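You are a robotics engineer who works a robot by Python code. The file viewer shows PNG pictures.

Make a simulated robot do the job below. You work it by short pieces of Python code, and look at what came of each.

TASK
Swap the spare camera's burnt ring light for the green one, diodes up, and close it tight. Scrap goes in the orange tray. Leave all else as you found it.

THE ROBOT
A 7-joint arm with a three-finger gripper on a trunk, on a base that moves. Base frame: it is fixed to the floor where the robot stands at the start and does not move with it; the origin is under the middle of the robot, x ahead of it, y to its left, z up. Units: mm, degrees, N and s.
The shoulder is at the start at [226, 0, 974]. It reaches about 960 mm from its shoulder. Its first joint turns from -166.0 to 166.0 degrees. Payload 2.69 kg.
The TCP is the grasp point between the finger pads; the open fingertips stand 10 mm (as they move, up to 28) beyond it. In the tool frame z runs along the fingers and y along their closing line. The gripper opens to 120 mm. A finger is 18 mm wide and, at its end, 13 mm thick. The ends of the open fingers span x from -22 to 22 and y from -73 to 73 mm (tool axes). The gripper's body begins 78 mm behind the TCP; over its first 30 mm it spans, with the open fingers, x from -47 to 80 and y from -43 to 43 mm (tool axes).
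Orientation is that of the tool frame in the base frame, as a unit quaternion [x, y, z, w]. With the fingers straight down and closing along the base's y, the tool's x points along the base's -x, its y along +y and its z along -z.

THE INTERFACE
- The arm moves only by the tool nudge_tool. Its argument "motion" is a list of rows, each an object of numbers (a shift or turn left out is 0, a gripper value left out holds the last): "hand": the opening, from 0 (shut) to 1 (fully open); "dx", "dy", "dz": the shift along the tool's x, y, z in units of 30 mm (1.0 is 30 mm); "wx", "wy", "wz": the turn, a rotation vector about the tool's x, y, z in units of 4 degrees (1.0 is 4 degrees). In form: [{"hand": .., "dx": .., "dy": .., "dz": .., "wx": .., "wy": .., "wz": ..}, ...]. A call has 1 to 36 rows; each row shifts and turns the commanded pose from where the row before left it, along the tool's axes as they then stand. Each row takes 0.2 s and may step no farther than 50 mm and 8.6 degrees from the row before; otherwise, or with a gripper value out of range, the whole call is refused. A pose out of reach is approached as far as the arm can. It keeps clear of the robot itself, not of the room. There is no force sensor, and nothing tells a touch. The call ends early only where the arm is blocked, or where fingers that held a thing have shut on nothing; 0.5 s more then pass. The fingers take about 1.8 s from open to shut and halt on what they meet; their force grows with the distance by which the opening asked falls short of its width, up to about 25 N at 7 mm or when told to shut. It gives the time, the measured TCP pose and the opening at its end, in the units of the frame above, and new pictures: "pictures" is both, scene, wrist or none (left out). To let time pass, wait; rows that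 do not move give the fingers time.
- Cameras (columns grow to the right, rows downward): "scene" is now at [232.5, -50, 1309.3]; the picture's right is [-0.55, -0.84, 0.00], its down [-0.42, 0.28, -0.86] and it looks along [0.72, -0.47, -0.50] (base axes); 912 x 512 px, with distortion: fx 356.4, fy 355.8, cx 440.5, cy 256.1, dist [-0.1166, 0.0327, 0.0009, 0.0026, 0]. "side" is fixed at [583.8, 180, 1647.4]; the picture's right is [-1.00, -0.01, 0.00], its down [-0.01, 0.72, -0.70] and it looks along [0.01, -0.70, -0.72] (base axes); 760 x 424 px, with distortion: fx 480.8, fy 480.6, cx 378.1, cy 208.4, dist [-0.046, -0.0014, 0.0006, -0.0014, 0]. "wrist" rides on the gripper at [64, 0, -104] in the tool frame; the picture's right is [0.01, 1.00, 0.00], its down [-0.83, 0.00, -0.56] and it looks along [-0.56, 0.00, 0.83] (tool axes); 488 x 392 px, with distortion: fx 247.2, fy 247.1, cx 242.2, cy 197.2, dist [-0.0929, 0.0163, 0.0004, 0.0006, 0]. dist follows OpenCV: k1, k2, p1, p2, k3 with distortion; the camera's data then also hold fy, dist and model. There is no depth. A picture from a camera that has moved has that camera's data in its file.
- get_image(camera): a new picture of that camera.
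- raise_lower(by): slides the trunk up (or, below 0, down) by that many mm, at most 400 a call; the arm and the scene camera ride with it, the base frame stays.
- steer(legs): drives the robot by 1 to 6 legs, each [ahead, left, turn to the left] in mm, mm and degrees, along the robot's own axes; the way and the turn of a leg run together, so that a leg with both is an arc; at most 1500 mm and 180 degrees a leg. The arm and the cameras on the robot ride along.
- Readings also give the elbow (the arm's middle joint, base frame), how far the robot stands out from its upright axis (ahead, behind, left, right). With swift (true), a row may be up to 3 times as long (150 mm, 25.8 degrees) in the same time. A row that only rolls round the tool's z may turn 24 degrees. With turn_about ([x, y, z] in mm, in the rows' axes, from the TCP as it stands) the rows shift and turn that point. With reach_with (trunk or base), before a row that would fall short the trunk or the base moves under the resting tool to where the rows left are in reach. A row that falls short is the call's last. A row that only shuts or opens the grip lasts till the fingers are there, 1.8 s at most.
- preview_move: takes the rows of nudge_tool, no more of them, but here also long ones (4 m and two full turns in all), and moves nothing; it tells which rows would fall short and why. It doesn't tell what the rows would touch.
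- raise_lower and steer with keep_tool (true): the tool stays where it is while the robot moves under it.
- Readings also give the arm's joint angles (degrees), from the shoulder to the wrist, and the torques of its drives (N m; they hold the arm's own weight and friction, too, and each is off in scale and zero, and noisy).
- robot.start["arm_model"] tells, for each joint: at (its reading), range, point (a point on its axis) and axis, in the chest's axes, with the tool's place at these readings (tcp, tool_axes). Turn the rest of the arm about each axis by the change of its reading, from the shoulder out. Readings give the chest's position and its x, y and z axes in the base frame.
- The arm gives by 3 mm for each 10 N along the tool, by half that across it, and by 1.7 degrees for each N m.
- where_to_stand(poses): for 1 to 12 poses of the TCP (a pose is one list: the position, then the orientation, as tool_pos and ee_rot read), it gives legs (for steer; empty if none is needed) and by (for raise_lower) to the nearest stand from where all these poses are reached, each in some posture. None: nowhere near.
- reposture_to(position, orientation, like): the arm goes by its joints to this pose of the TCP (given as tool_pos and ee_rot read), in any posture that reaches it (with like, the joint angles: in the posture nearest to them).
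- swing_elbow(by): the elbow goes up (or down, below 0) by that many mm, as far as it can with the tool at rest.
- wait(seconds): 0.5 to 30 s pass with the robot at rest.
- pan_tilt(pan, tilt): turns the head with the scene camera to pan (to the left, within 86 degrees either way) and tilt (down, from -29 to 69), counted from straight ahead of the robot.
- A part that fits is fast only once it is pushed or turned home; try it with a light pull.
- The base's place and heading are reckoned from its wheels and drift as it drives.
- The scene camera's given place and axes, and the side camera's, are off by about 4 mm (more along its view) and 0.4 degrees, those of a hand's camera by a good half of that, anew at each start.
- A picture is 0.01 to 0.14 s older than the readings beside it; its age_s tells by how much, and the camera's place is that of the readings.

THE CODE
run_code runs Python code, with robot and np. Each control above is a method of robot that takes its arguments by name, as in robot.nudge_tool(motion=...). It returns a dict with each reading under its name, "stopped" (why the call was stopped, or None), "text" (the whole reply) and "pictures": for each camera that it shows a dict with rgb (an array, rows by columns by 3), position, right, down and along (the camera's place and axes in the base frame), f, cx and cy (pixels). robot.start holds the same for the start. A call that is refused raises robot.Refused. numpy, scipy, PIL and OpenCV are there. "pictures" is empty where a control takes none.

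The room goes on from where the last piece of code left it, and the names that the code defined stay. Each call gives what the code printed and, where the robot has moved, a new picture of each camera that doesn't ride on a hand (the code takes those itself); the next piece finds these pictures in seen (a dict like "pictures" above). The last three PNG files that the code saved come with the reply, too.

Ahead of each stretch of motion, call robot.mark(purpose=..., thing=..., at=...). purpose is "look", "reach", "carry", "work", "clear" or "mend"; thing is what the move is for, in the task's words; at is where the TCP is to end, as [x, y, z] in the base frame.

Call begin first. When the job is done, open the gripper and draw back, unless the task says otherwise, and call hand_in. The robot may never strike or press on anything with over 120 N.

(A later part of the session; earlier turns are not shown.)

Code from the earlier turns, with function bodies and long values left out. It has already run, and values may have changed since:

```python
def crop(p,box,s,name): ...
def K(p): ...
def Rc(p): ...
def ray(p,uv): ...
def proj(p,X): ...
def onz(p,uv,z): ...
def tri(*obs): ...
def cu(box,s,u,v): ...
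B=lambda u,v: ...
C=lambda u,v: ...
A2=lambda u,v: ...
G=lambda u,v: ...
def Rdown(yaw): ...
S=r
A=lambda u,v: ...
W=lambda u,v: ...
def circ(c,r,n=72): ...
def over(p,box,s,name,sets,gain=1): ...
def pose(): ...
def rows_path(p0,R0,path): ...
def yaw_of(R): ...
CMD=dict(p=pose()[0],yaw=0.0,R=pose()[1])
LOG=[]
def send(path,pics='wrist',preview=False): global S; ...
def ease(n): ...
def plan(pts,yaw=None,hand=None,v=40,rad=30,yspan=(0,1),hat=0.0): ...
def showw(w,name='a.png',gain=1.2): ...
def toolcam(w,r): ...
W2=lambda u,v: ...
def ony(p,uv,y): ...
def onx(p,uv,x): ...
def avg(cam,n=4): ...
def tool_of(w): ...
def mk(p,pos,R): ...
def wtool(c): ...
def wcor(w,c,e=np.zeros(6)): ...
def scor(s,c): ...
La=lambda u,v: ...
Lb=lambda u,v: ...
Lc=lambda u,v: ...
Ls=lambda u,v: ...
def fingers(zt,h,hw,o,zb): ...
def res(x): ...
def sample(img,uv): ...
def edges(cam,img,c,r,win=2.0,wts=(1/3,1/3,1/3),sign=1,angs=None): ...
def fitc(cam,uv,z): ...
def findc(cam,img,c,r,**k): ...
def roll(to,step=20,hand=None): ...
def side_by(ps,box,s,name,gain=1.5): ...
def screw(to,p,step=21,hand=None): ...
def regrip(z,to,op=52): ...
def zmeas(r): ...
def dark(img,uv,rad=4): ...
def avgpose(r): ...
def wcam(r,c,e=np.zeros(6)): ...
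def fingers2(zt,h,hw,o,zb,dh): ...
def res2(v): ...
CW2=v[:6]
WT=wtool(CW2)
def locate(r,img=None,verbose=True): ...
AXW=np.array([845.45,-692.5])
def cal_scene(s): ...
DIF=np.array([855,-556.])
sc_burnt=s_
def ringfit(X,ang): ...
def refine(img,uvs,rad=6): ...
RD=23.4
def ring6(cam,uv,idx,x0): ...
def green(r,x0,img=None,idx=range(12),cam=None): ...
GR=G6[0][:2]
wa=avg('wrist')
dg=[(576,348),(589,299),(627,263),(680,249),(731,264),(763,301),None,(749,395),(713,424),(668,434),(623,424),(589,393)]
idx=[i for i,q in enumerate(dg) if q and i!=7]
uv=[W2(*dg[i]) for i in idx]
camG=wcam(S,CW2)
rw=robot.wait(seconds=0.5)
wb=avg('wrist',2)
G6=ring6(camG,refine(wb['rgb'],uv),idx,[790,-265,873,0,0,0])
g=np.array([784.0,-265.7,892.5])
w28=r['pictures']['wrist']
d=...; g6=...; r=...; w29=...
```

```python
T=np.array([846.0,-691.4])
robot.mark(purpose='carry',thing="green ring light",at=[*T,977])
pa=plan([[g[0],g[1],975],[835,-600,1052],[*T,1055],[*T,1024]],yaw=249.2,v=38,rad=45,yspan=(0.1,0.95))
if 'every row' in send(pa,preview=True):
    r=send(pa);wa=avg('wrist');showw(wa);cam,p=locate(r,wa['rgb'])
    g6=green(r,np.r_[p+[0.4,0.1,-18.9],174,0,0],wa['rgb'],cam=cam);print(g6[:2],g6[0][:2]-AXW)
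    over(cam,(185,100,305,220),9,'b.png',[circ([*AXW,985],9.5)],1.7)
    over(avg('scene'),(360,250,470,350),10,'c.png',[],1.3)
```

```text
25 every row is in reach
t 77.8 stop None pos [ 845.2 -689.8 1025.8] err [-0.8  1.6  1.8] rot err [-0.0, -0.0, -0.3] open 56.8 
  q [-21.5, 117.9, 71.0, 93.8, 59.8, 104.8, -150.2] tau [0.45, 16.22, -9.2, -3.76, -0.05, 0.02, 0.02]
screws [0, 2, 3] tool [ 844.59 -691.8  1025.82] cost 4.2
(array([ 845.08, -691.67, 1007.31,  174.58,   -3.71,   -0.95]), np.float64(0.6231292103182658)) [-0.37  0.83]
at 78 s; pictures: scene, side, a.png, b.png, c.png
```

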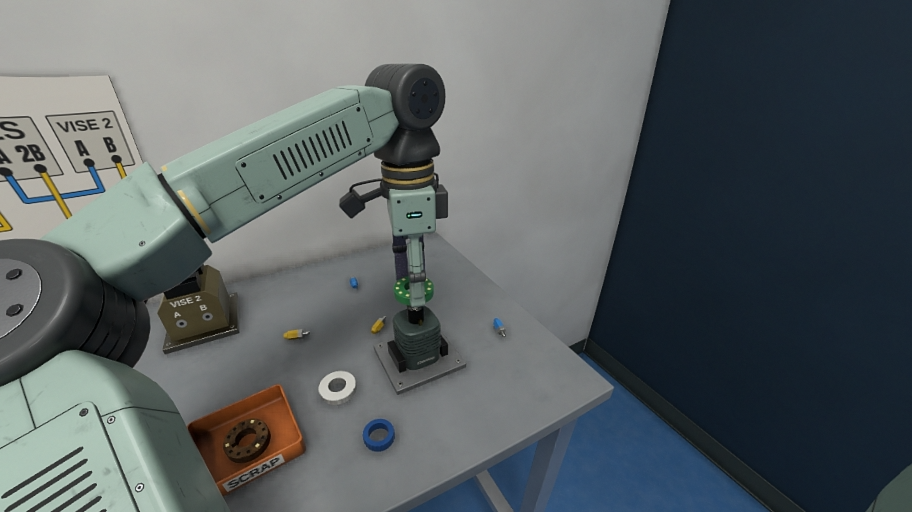

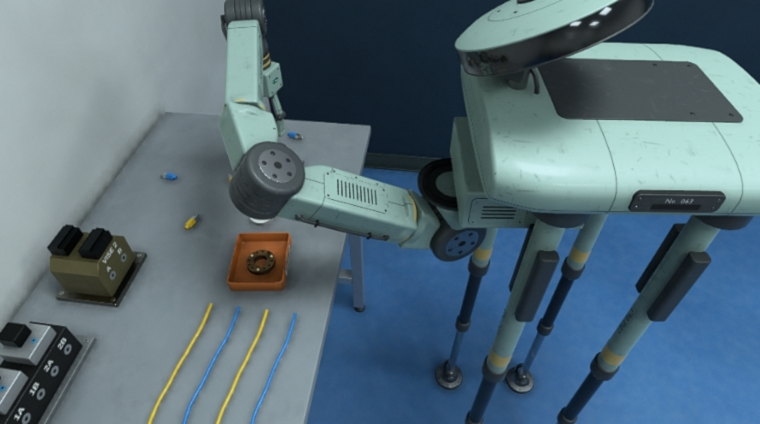

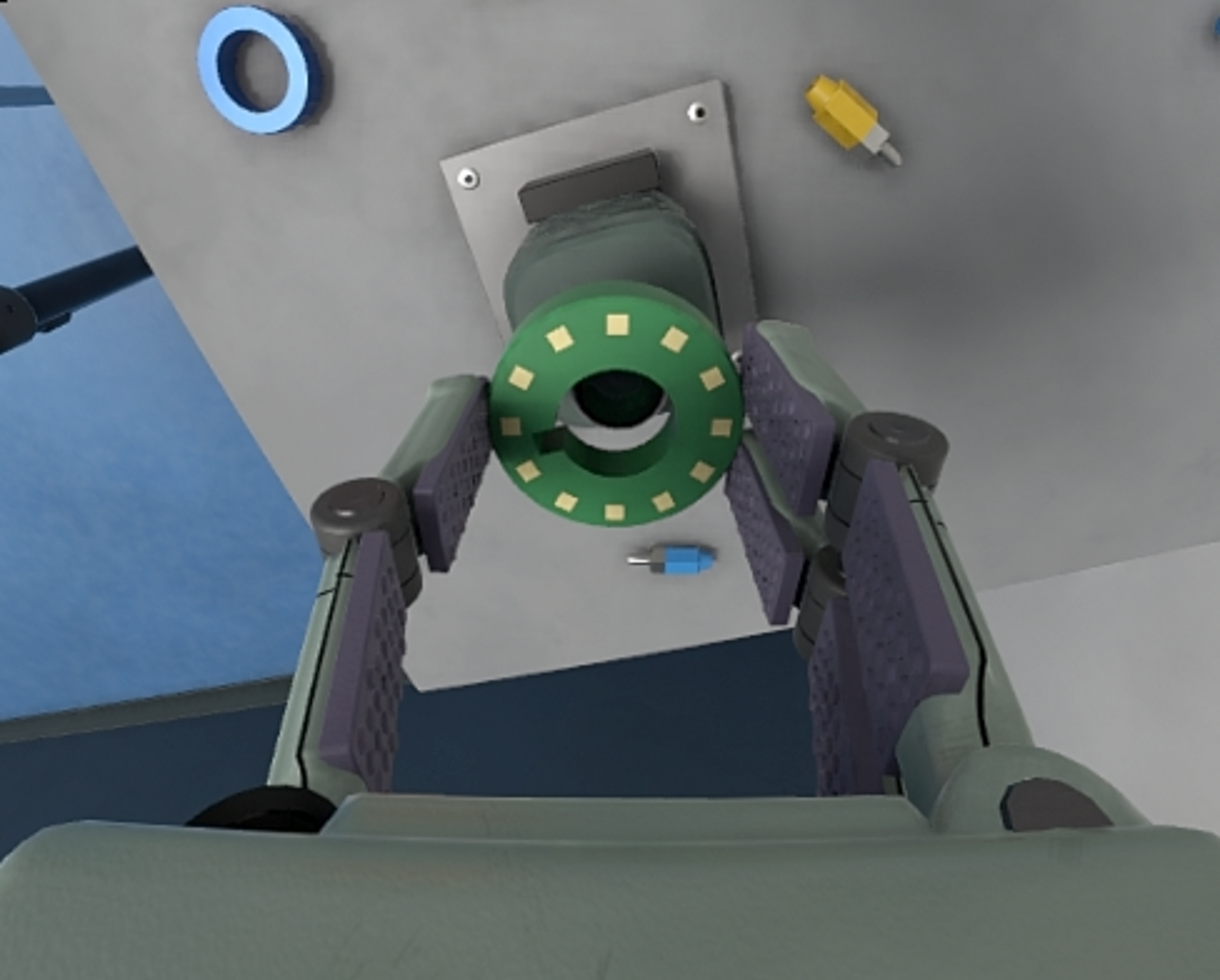

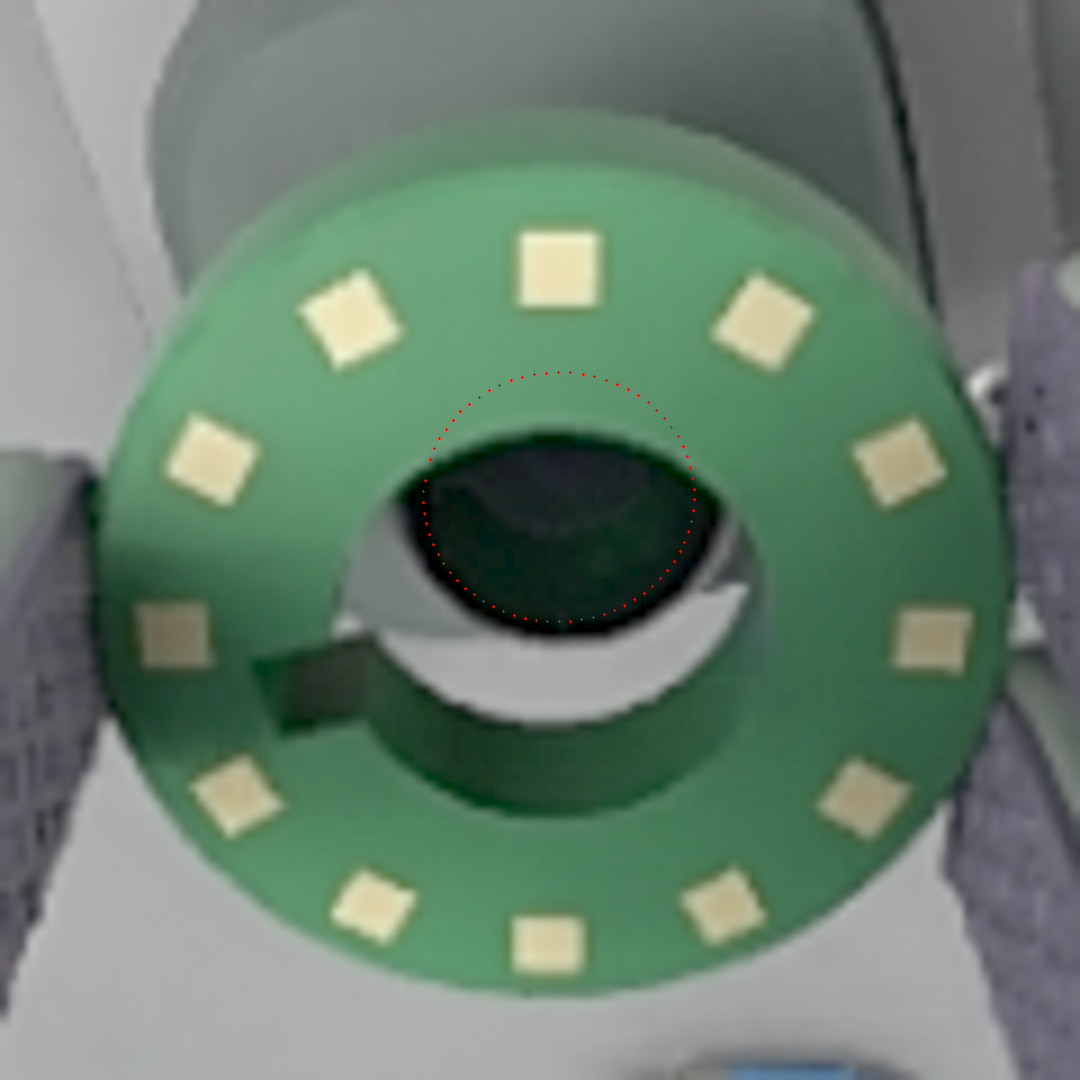

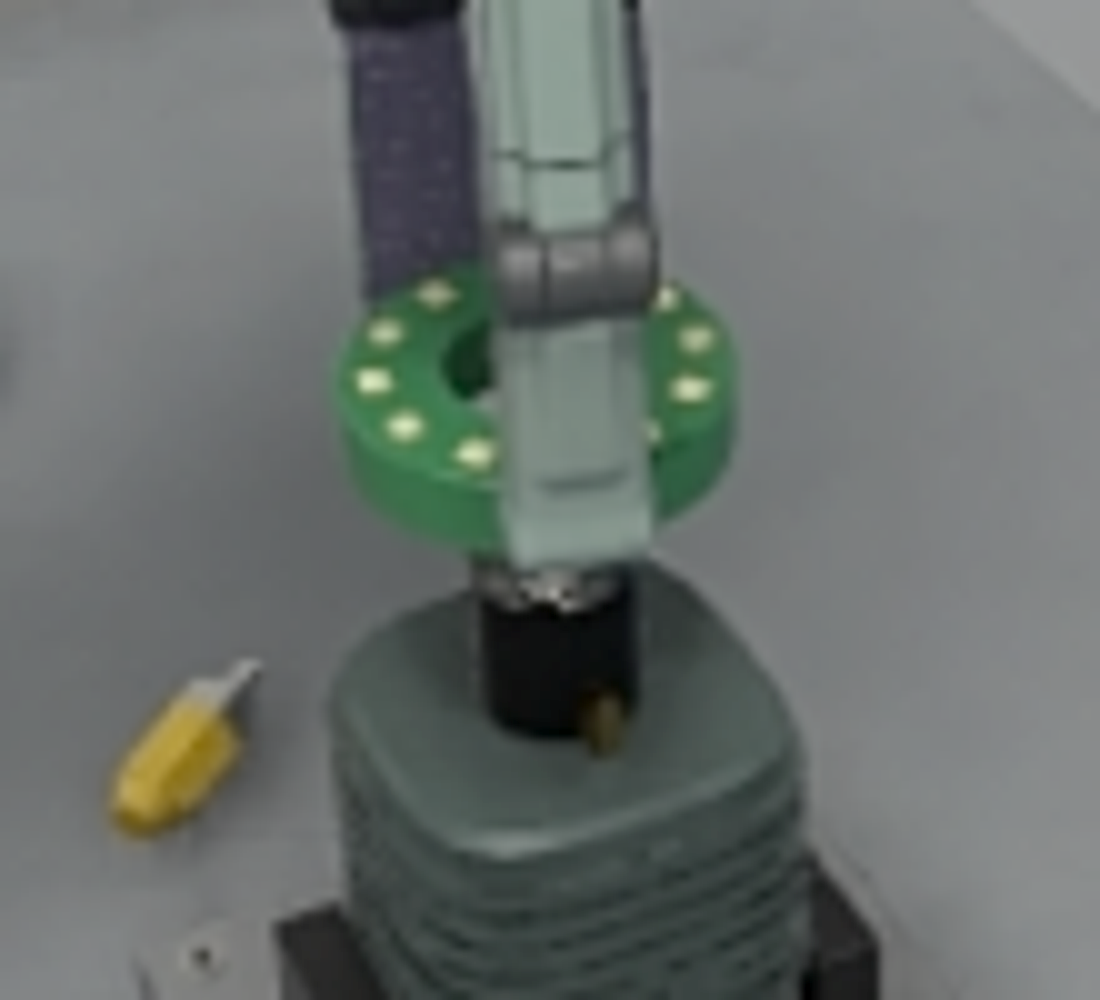

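```python
T=np.array([846.3,-692.6])
r=send([(np.array([*T,z]),249.3,None) for z in (1020,1016,1012,1008,1004)]);cam,p=locate(r)
over(cam,(185,100,305,220),9,'a.png',[],1.7)
if not r['stopped'] and p[2]<1006.5:
    r=send([(np.array([*T,z]),249.3,None) for z in (999,993,988,984,980,977,974.5)]);wa=avg('wrist');cam,p=locate(r,wa['rgb'])
    uv=refine(wa['rgb'],green(LOG[-4][1],G6[0])[2],6);print(ring6(cam,uv,range(12),[*AXW,958,174,0,0]))
    over(cam,(185,100,305,220),9,'b.png',[circ([*AXW,985],9.5)],1.7)
over(avg('scene'),(360,250,470,350),10,'c.png',[],1.3)
```

```text
t 79.3 stop None pos [ 844.1 -693.  1007.5] err [-2.2 -0.4  3.5] rot err [-0.0, -0.0, -0.08] open 56.8 
  q [-21.9, 116.8, 72.4, 96.0, 60.7, 102.8, -151.2] tau [0.57, 16.48, -9.51, -4.03, -0.01, -0.05, 0.01]
screws [0, 2] tool [ 844.46 -693.58 1006.69] cost 0.2
at 79 s; pictures: scene, side, a.png, c.png
```

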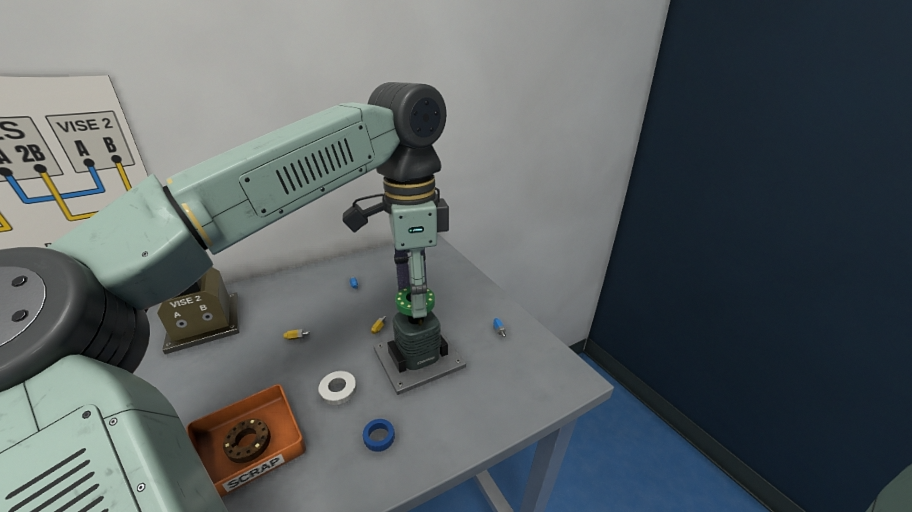

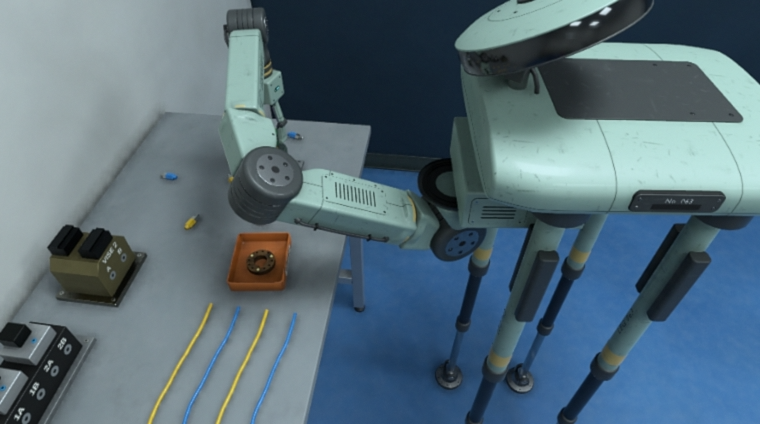

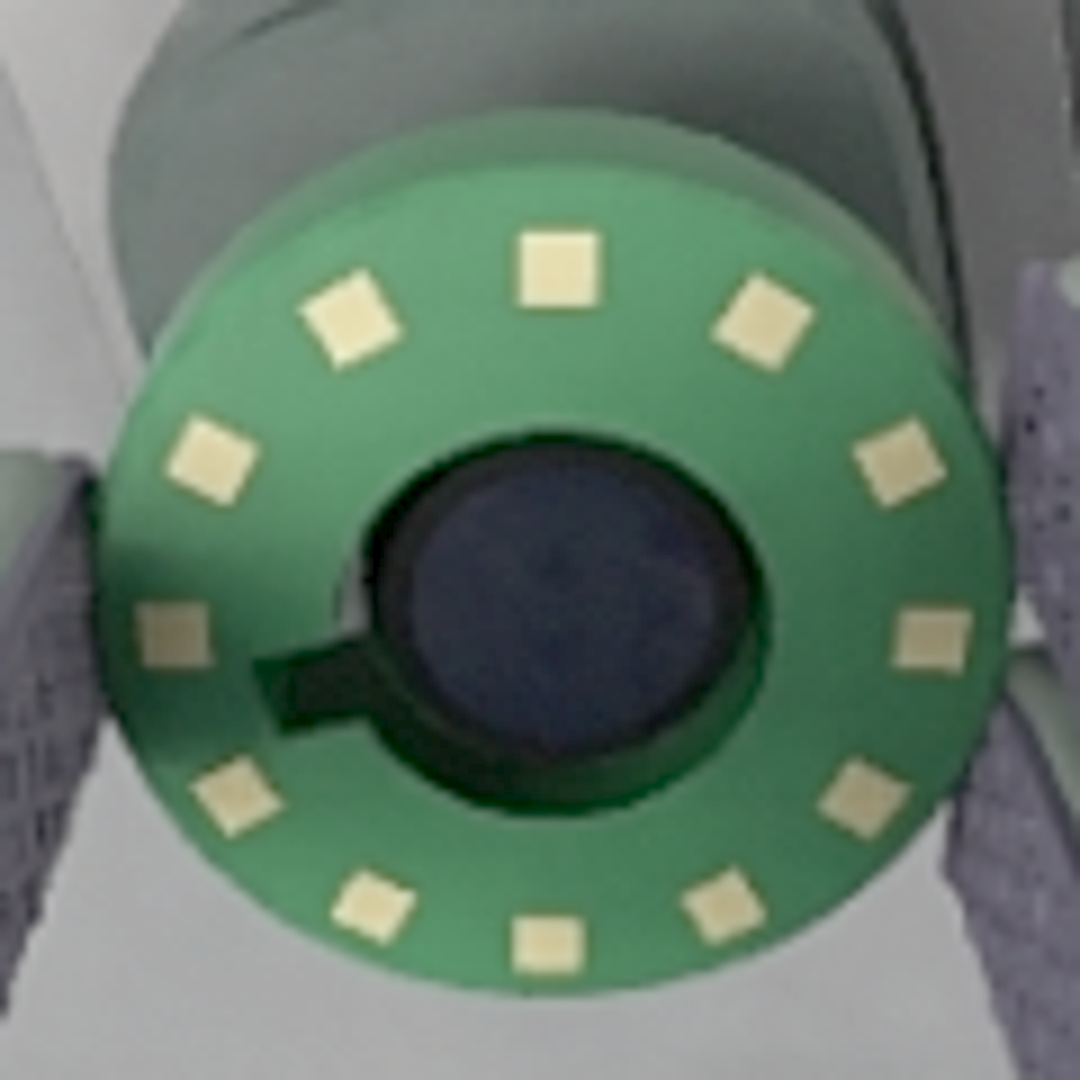

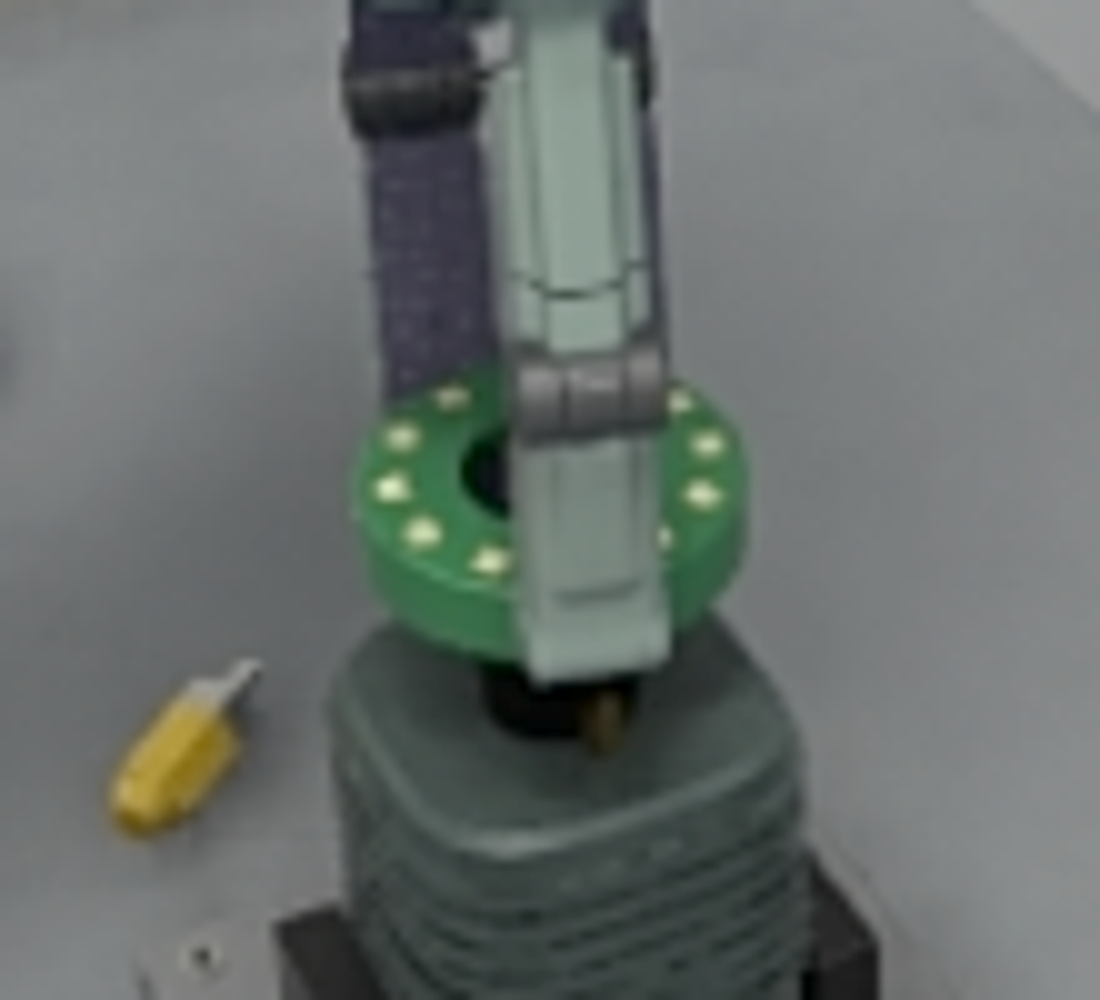

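```python
T=np.array([846.9,-692.2])
uvG=green([r_ for c_,r_ in LOG if r_['pictures'].get('wrist') is w29][0],G6[0])[2]
r=send([(np.array([*T,z]),249.3,None) for z in (999,993,987,983,979,975.5,972.8)]);wa=avg('wrist');cam,p=locate(r,wa['rgb'])
uv=refine(wa['rgb'],uvG,6);print(ring6(cam,uv,range(12),[*AXW,958,174,0,0]),np.abs(uv-uvG).max())
over(cam,(185,100,305,220),9,'b.png',[circ([*AXW,985],9.5)],1.7)
over(avg('scene'),(360,250,470,350),10,'c.png',[],1.3)
```

```text
t 80.9 stop None pos [ 845.4 -693.   976.4] err [-1.5 -0.8  3.6] rot err [0.07, -0.09, -0.08] open 56.8 
  q [-22.5, 115.0, 74.5, 99.1, 62.5, 100.0, -151.9] tau [-0.08, 14.23, -7.14, -1.94, -0.13, -0.06, -0.07]
screws [0, 2] tool [ 845.7  -692.76  977.59] cost 5.3
(array([ 846.31, -691.79,  960.93,  173.69,   -3.24,    1.93]), np.float64(1.6502431266109454)) 7.37843573562597
at 81 s; pictures: scene, side, b.png, c.png
```

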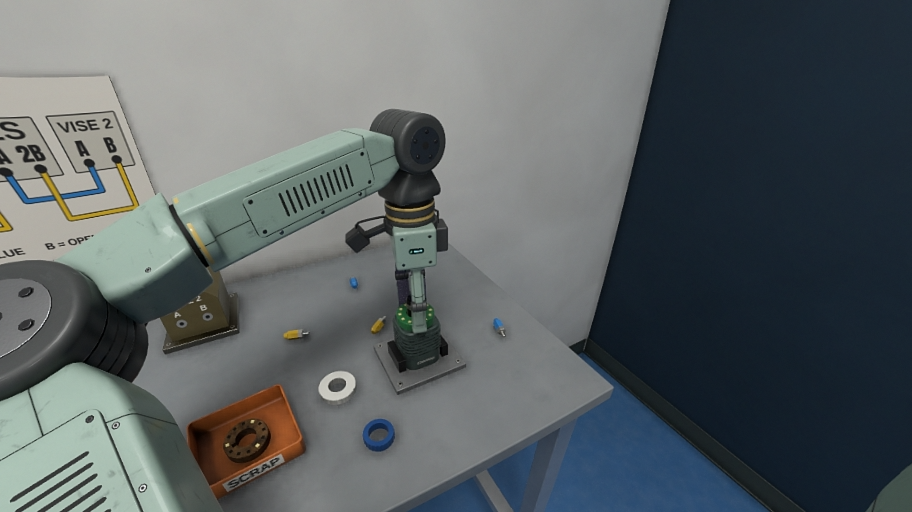

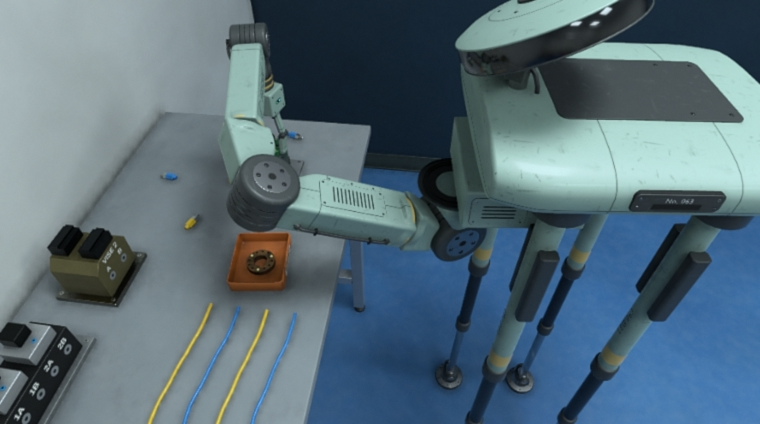

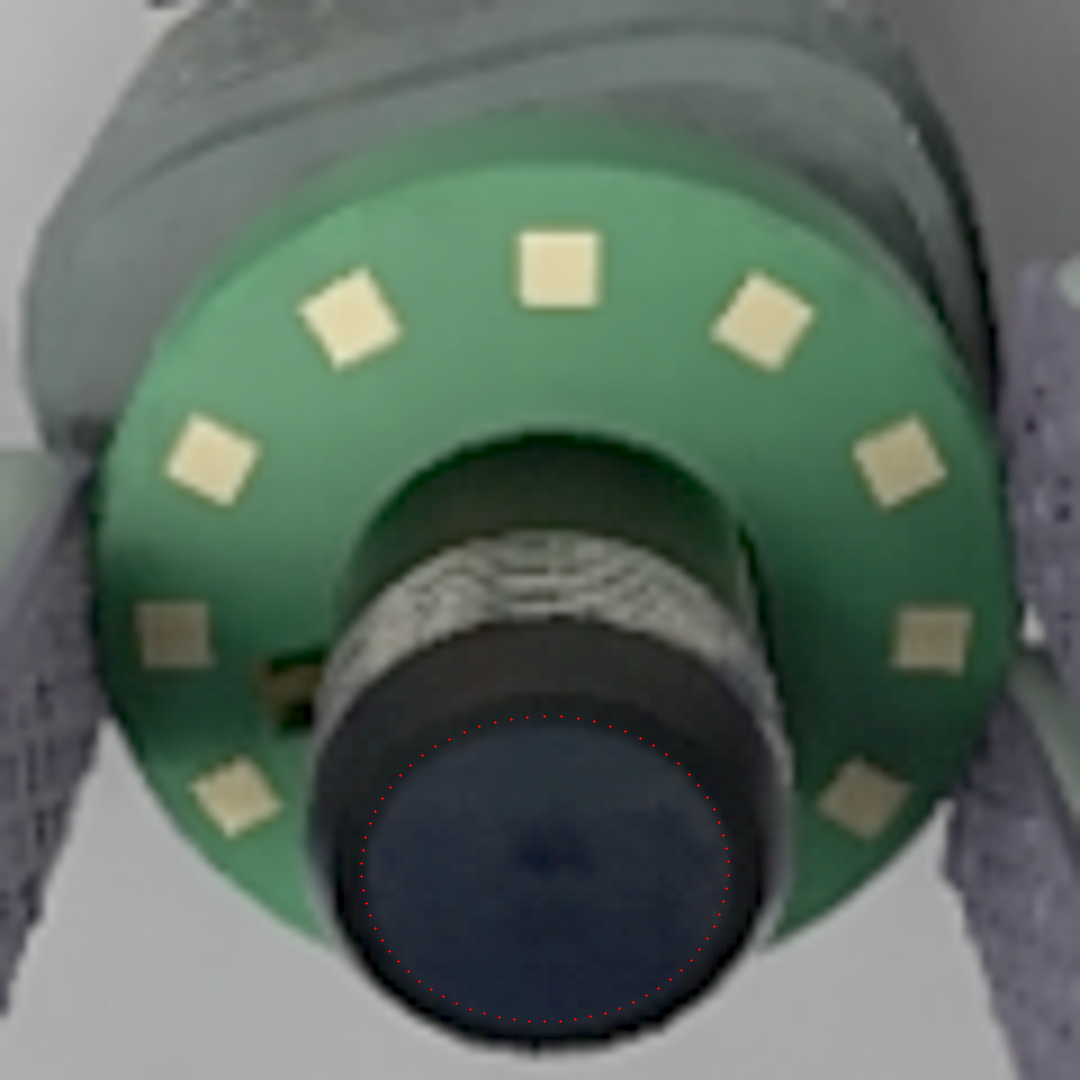

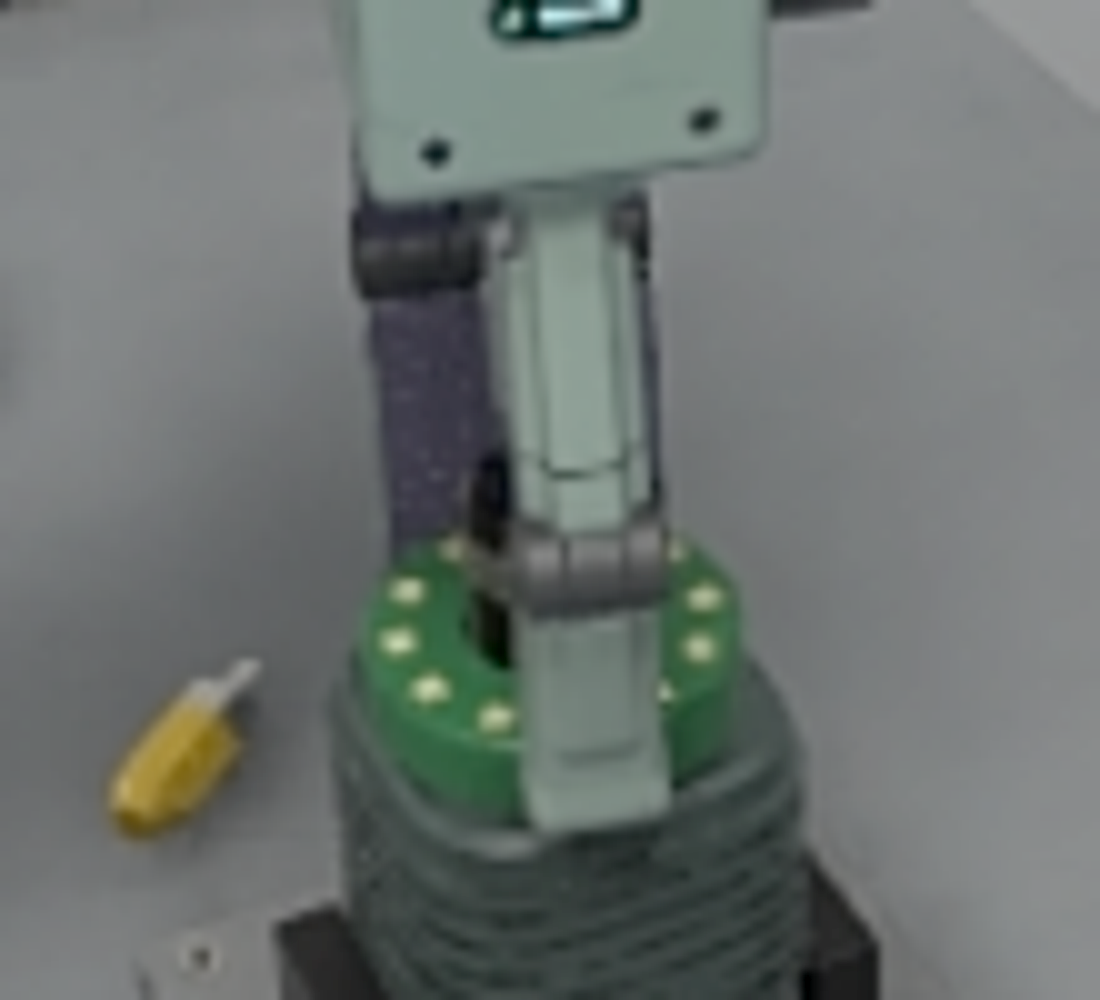

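```python
robot.mark(purpose='clear',thing="green ring light",at=[*T,1030])
r=send([(np.array([*T,975.5]),249.3,None),(np.array([*T,975.5]),249.3,70)])
robot.mark(purpose='reach',thing="white diffuser",at=[*DIF,891])
r=send(plan([[*T,1045],[*DIF,1030],[*DIF,915]],yaw=250,v=38,rad=30));wa=avg('wrist');showw(wa)
cam=wcam(r,CW2);c=findc(cam,wa['rgb'],[856,-556.5,872],27.5,sign=-1,win=3,angs=np.arange(150,360,4));print(c[:3]);c=findc(cam,wa['rgb'],c[0],13.5);print(c[:3],c[0]-avgpose(r)[0])
s_=avg('scene');side_by([sc_burnt,s_],(385,280,450,345),12,'b.png',1.6)
```

```text
t 81.6 stop None pos [ 845.3 -693.   976.3] err [-1.6 -0.8  0.8] rot err [0.07, -0.09, -0.08] open 70.2 
  q [-22.6, 115.0, 74.5, 99.1, 62.5, 100.0, -151.9] tau [-0.62, 16.85, -10.01, -3.46, 0.07, -0.07, 0.04]
t 84.1 stop None pos [ 853.  -557.3  918.5] err [-2.  -1.3  3.5] rot err [0.03, 0.16, -0.11] open 70.2 
  q [-44.1, 105.7, 71.8, 114.5, 67.7, 99.3, -144.8] tau [0.41, 15.58, -9.97, -2.89, 0.08, -0.03, 0.06]
(array([ 856.41, -556.17,  872.  ]), np.float64(27.630337648067837), np.float64(0.12888781209656486))
(array([ 856.3 , -556.56,  872.  ]), np.float64(13.586085892959769), np.float64(0.09439397433906827)) [  3.53   1.05 -45.72]
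at 84 s; pictures: scene, side, a.png, b.png
```

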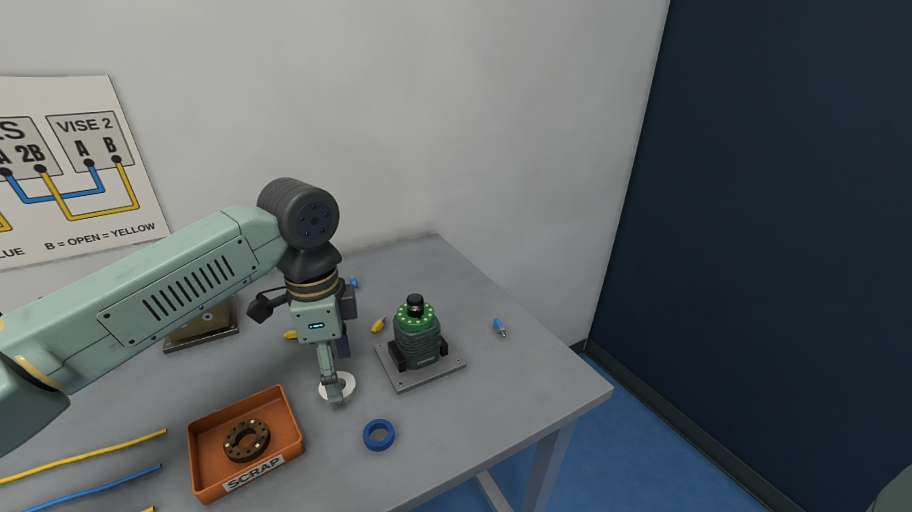

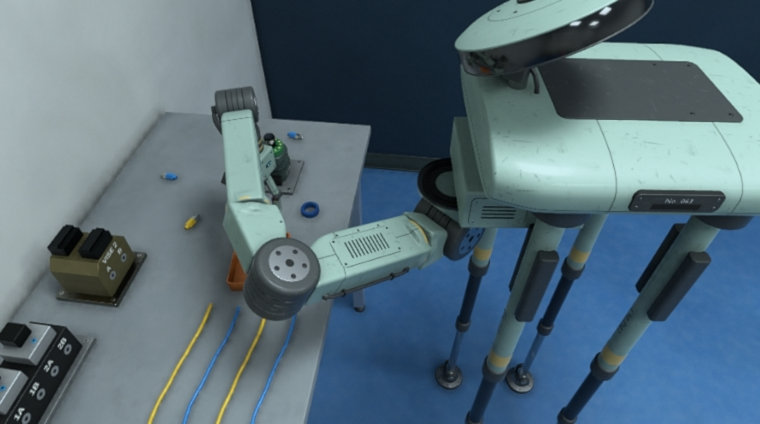

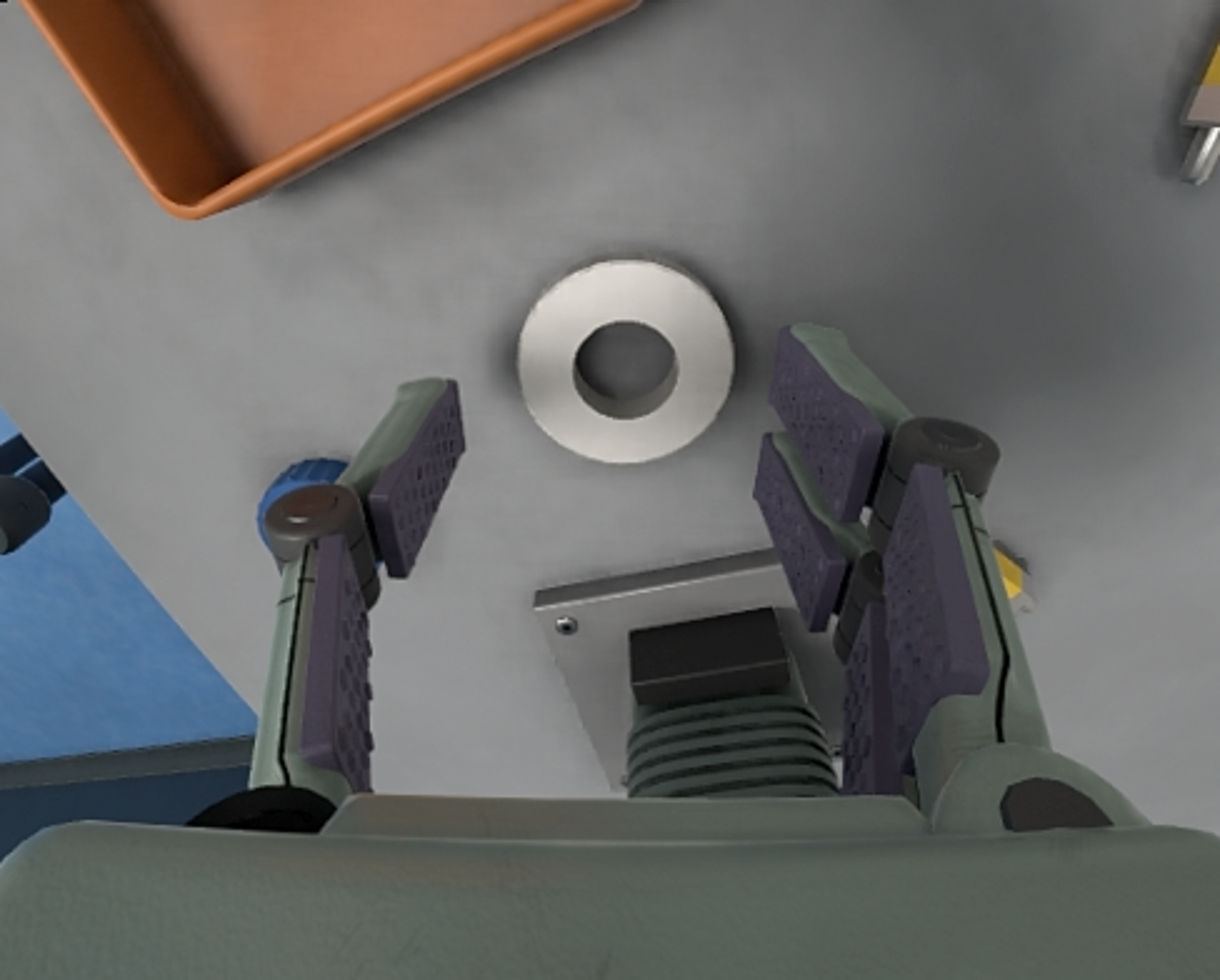

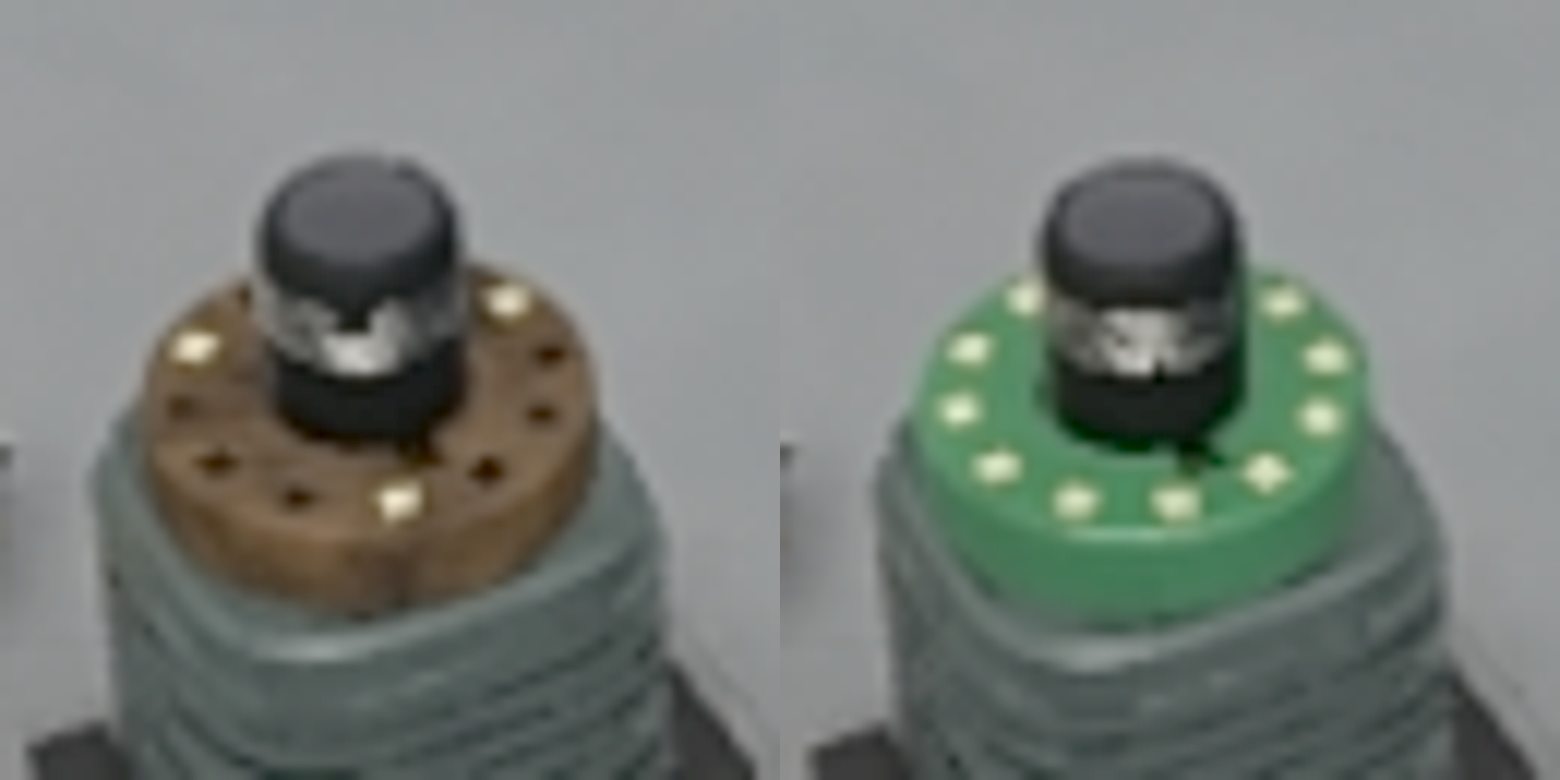

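```python
CMD['p']=CMD['p']+[-1.7,-0.8,1.8]   # bookkeeping only: my copy of the aim had drifted
g=np.array([856.3,-556.8,890.6])
r=send(plan([g],v=12));w30=r['pictures']['wrist'];c=findc(WT,w30['rgb'],[1,0,19.3],13.5,win=3);print(c[:3])
if np.hypot(*c[0][:2])<3 and 13.3<c[1]<13.9:
    r=send([(g,250,45)]);w31=r['pictures']['wrist'];cD=findc(WT,w31['rgb'],c[0],13.5);print(cD[:3]);showw(w31,'c.png')
    if 52<r['opening']<57:
        T=AXW-Rdown(250).apply(cD[0])[:2];print(T)
        robot.mark(purpose='carry',thing="white diffuser",at=[*T,989.5])
        r=send(plan([[g[0],g[1],1030],[*T,1052],[*T,1024]],v=36,rad=35));wa=avg('wrist');showw(wa);cam,p=locate(r,wa['rgb'])
        over(cam,(185,100,305,220),9,'b.png',[circ([*AXW,985],9.5)],1.7)
else: showw(w30)
```

```text
t 85.0 stop None pos [ 857.1 -556.9  890.7] err [ 0.8 -0.1  0.1] rot err [-0.07, 0.09, -0.11] open 70.2 
  q [-44.0, 103.4, 74.3, 115.6, 70.8, 97.8, -144.9] tau [0.04, 16.2, -10.07, -2.53, 0.06, -0.11, 0.06]
(array([ 0.46, -1.51, 19.3 ]), np.float64(13.56138340916476), np.float64(0.0067531073285751475))
t 86.0 stop None pos [ 857.1 -557.1  890.9] err [ 0.8 -0.3  0.3] rot err [-0.07, 0.09, -0.11] open 53.9 
  q [-44.0, 103.5, 74.3, 115.6, 70.8, 97.8, -144.9] tau [-0.05, 15.19, -9.95, -2.25, 0.05, 0.0, -0.01]
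(array([ 1.14, -0.04, 19.3 ]), np.float64(13.534900844584788), np.float64(0.09560754895874002))
[ 845.1  -693.59]
t 88.5 stop None pos [ 846.7 -693.8 1023.2] err [ 1.6  -0.21 -0.8 ] rot err [-0.07, 0.09, -0.2] open 53.9 
  q [-21.3, 118.4, 72.1, 93.5, 59.4, 103.9, -150.5] tau [-0.53, 16.1, -9.82, -3.65, 0.01, 0.1, 0.03]
screws [0, 2, 3] tool [ 846.64 -694.27 1022.54] cost 2.3
at 88 s; pictures: scene, side, c.png, a.png, b.png
```

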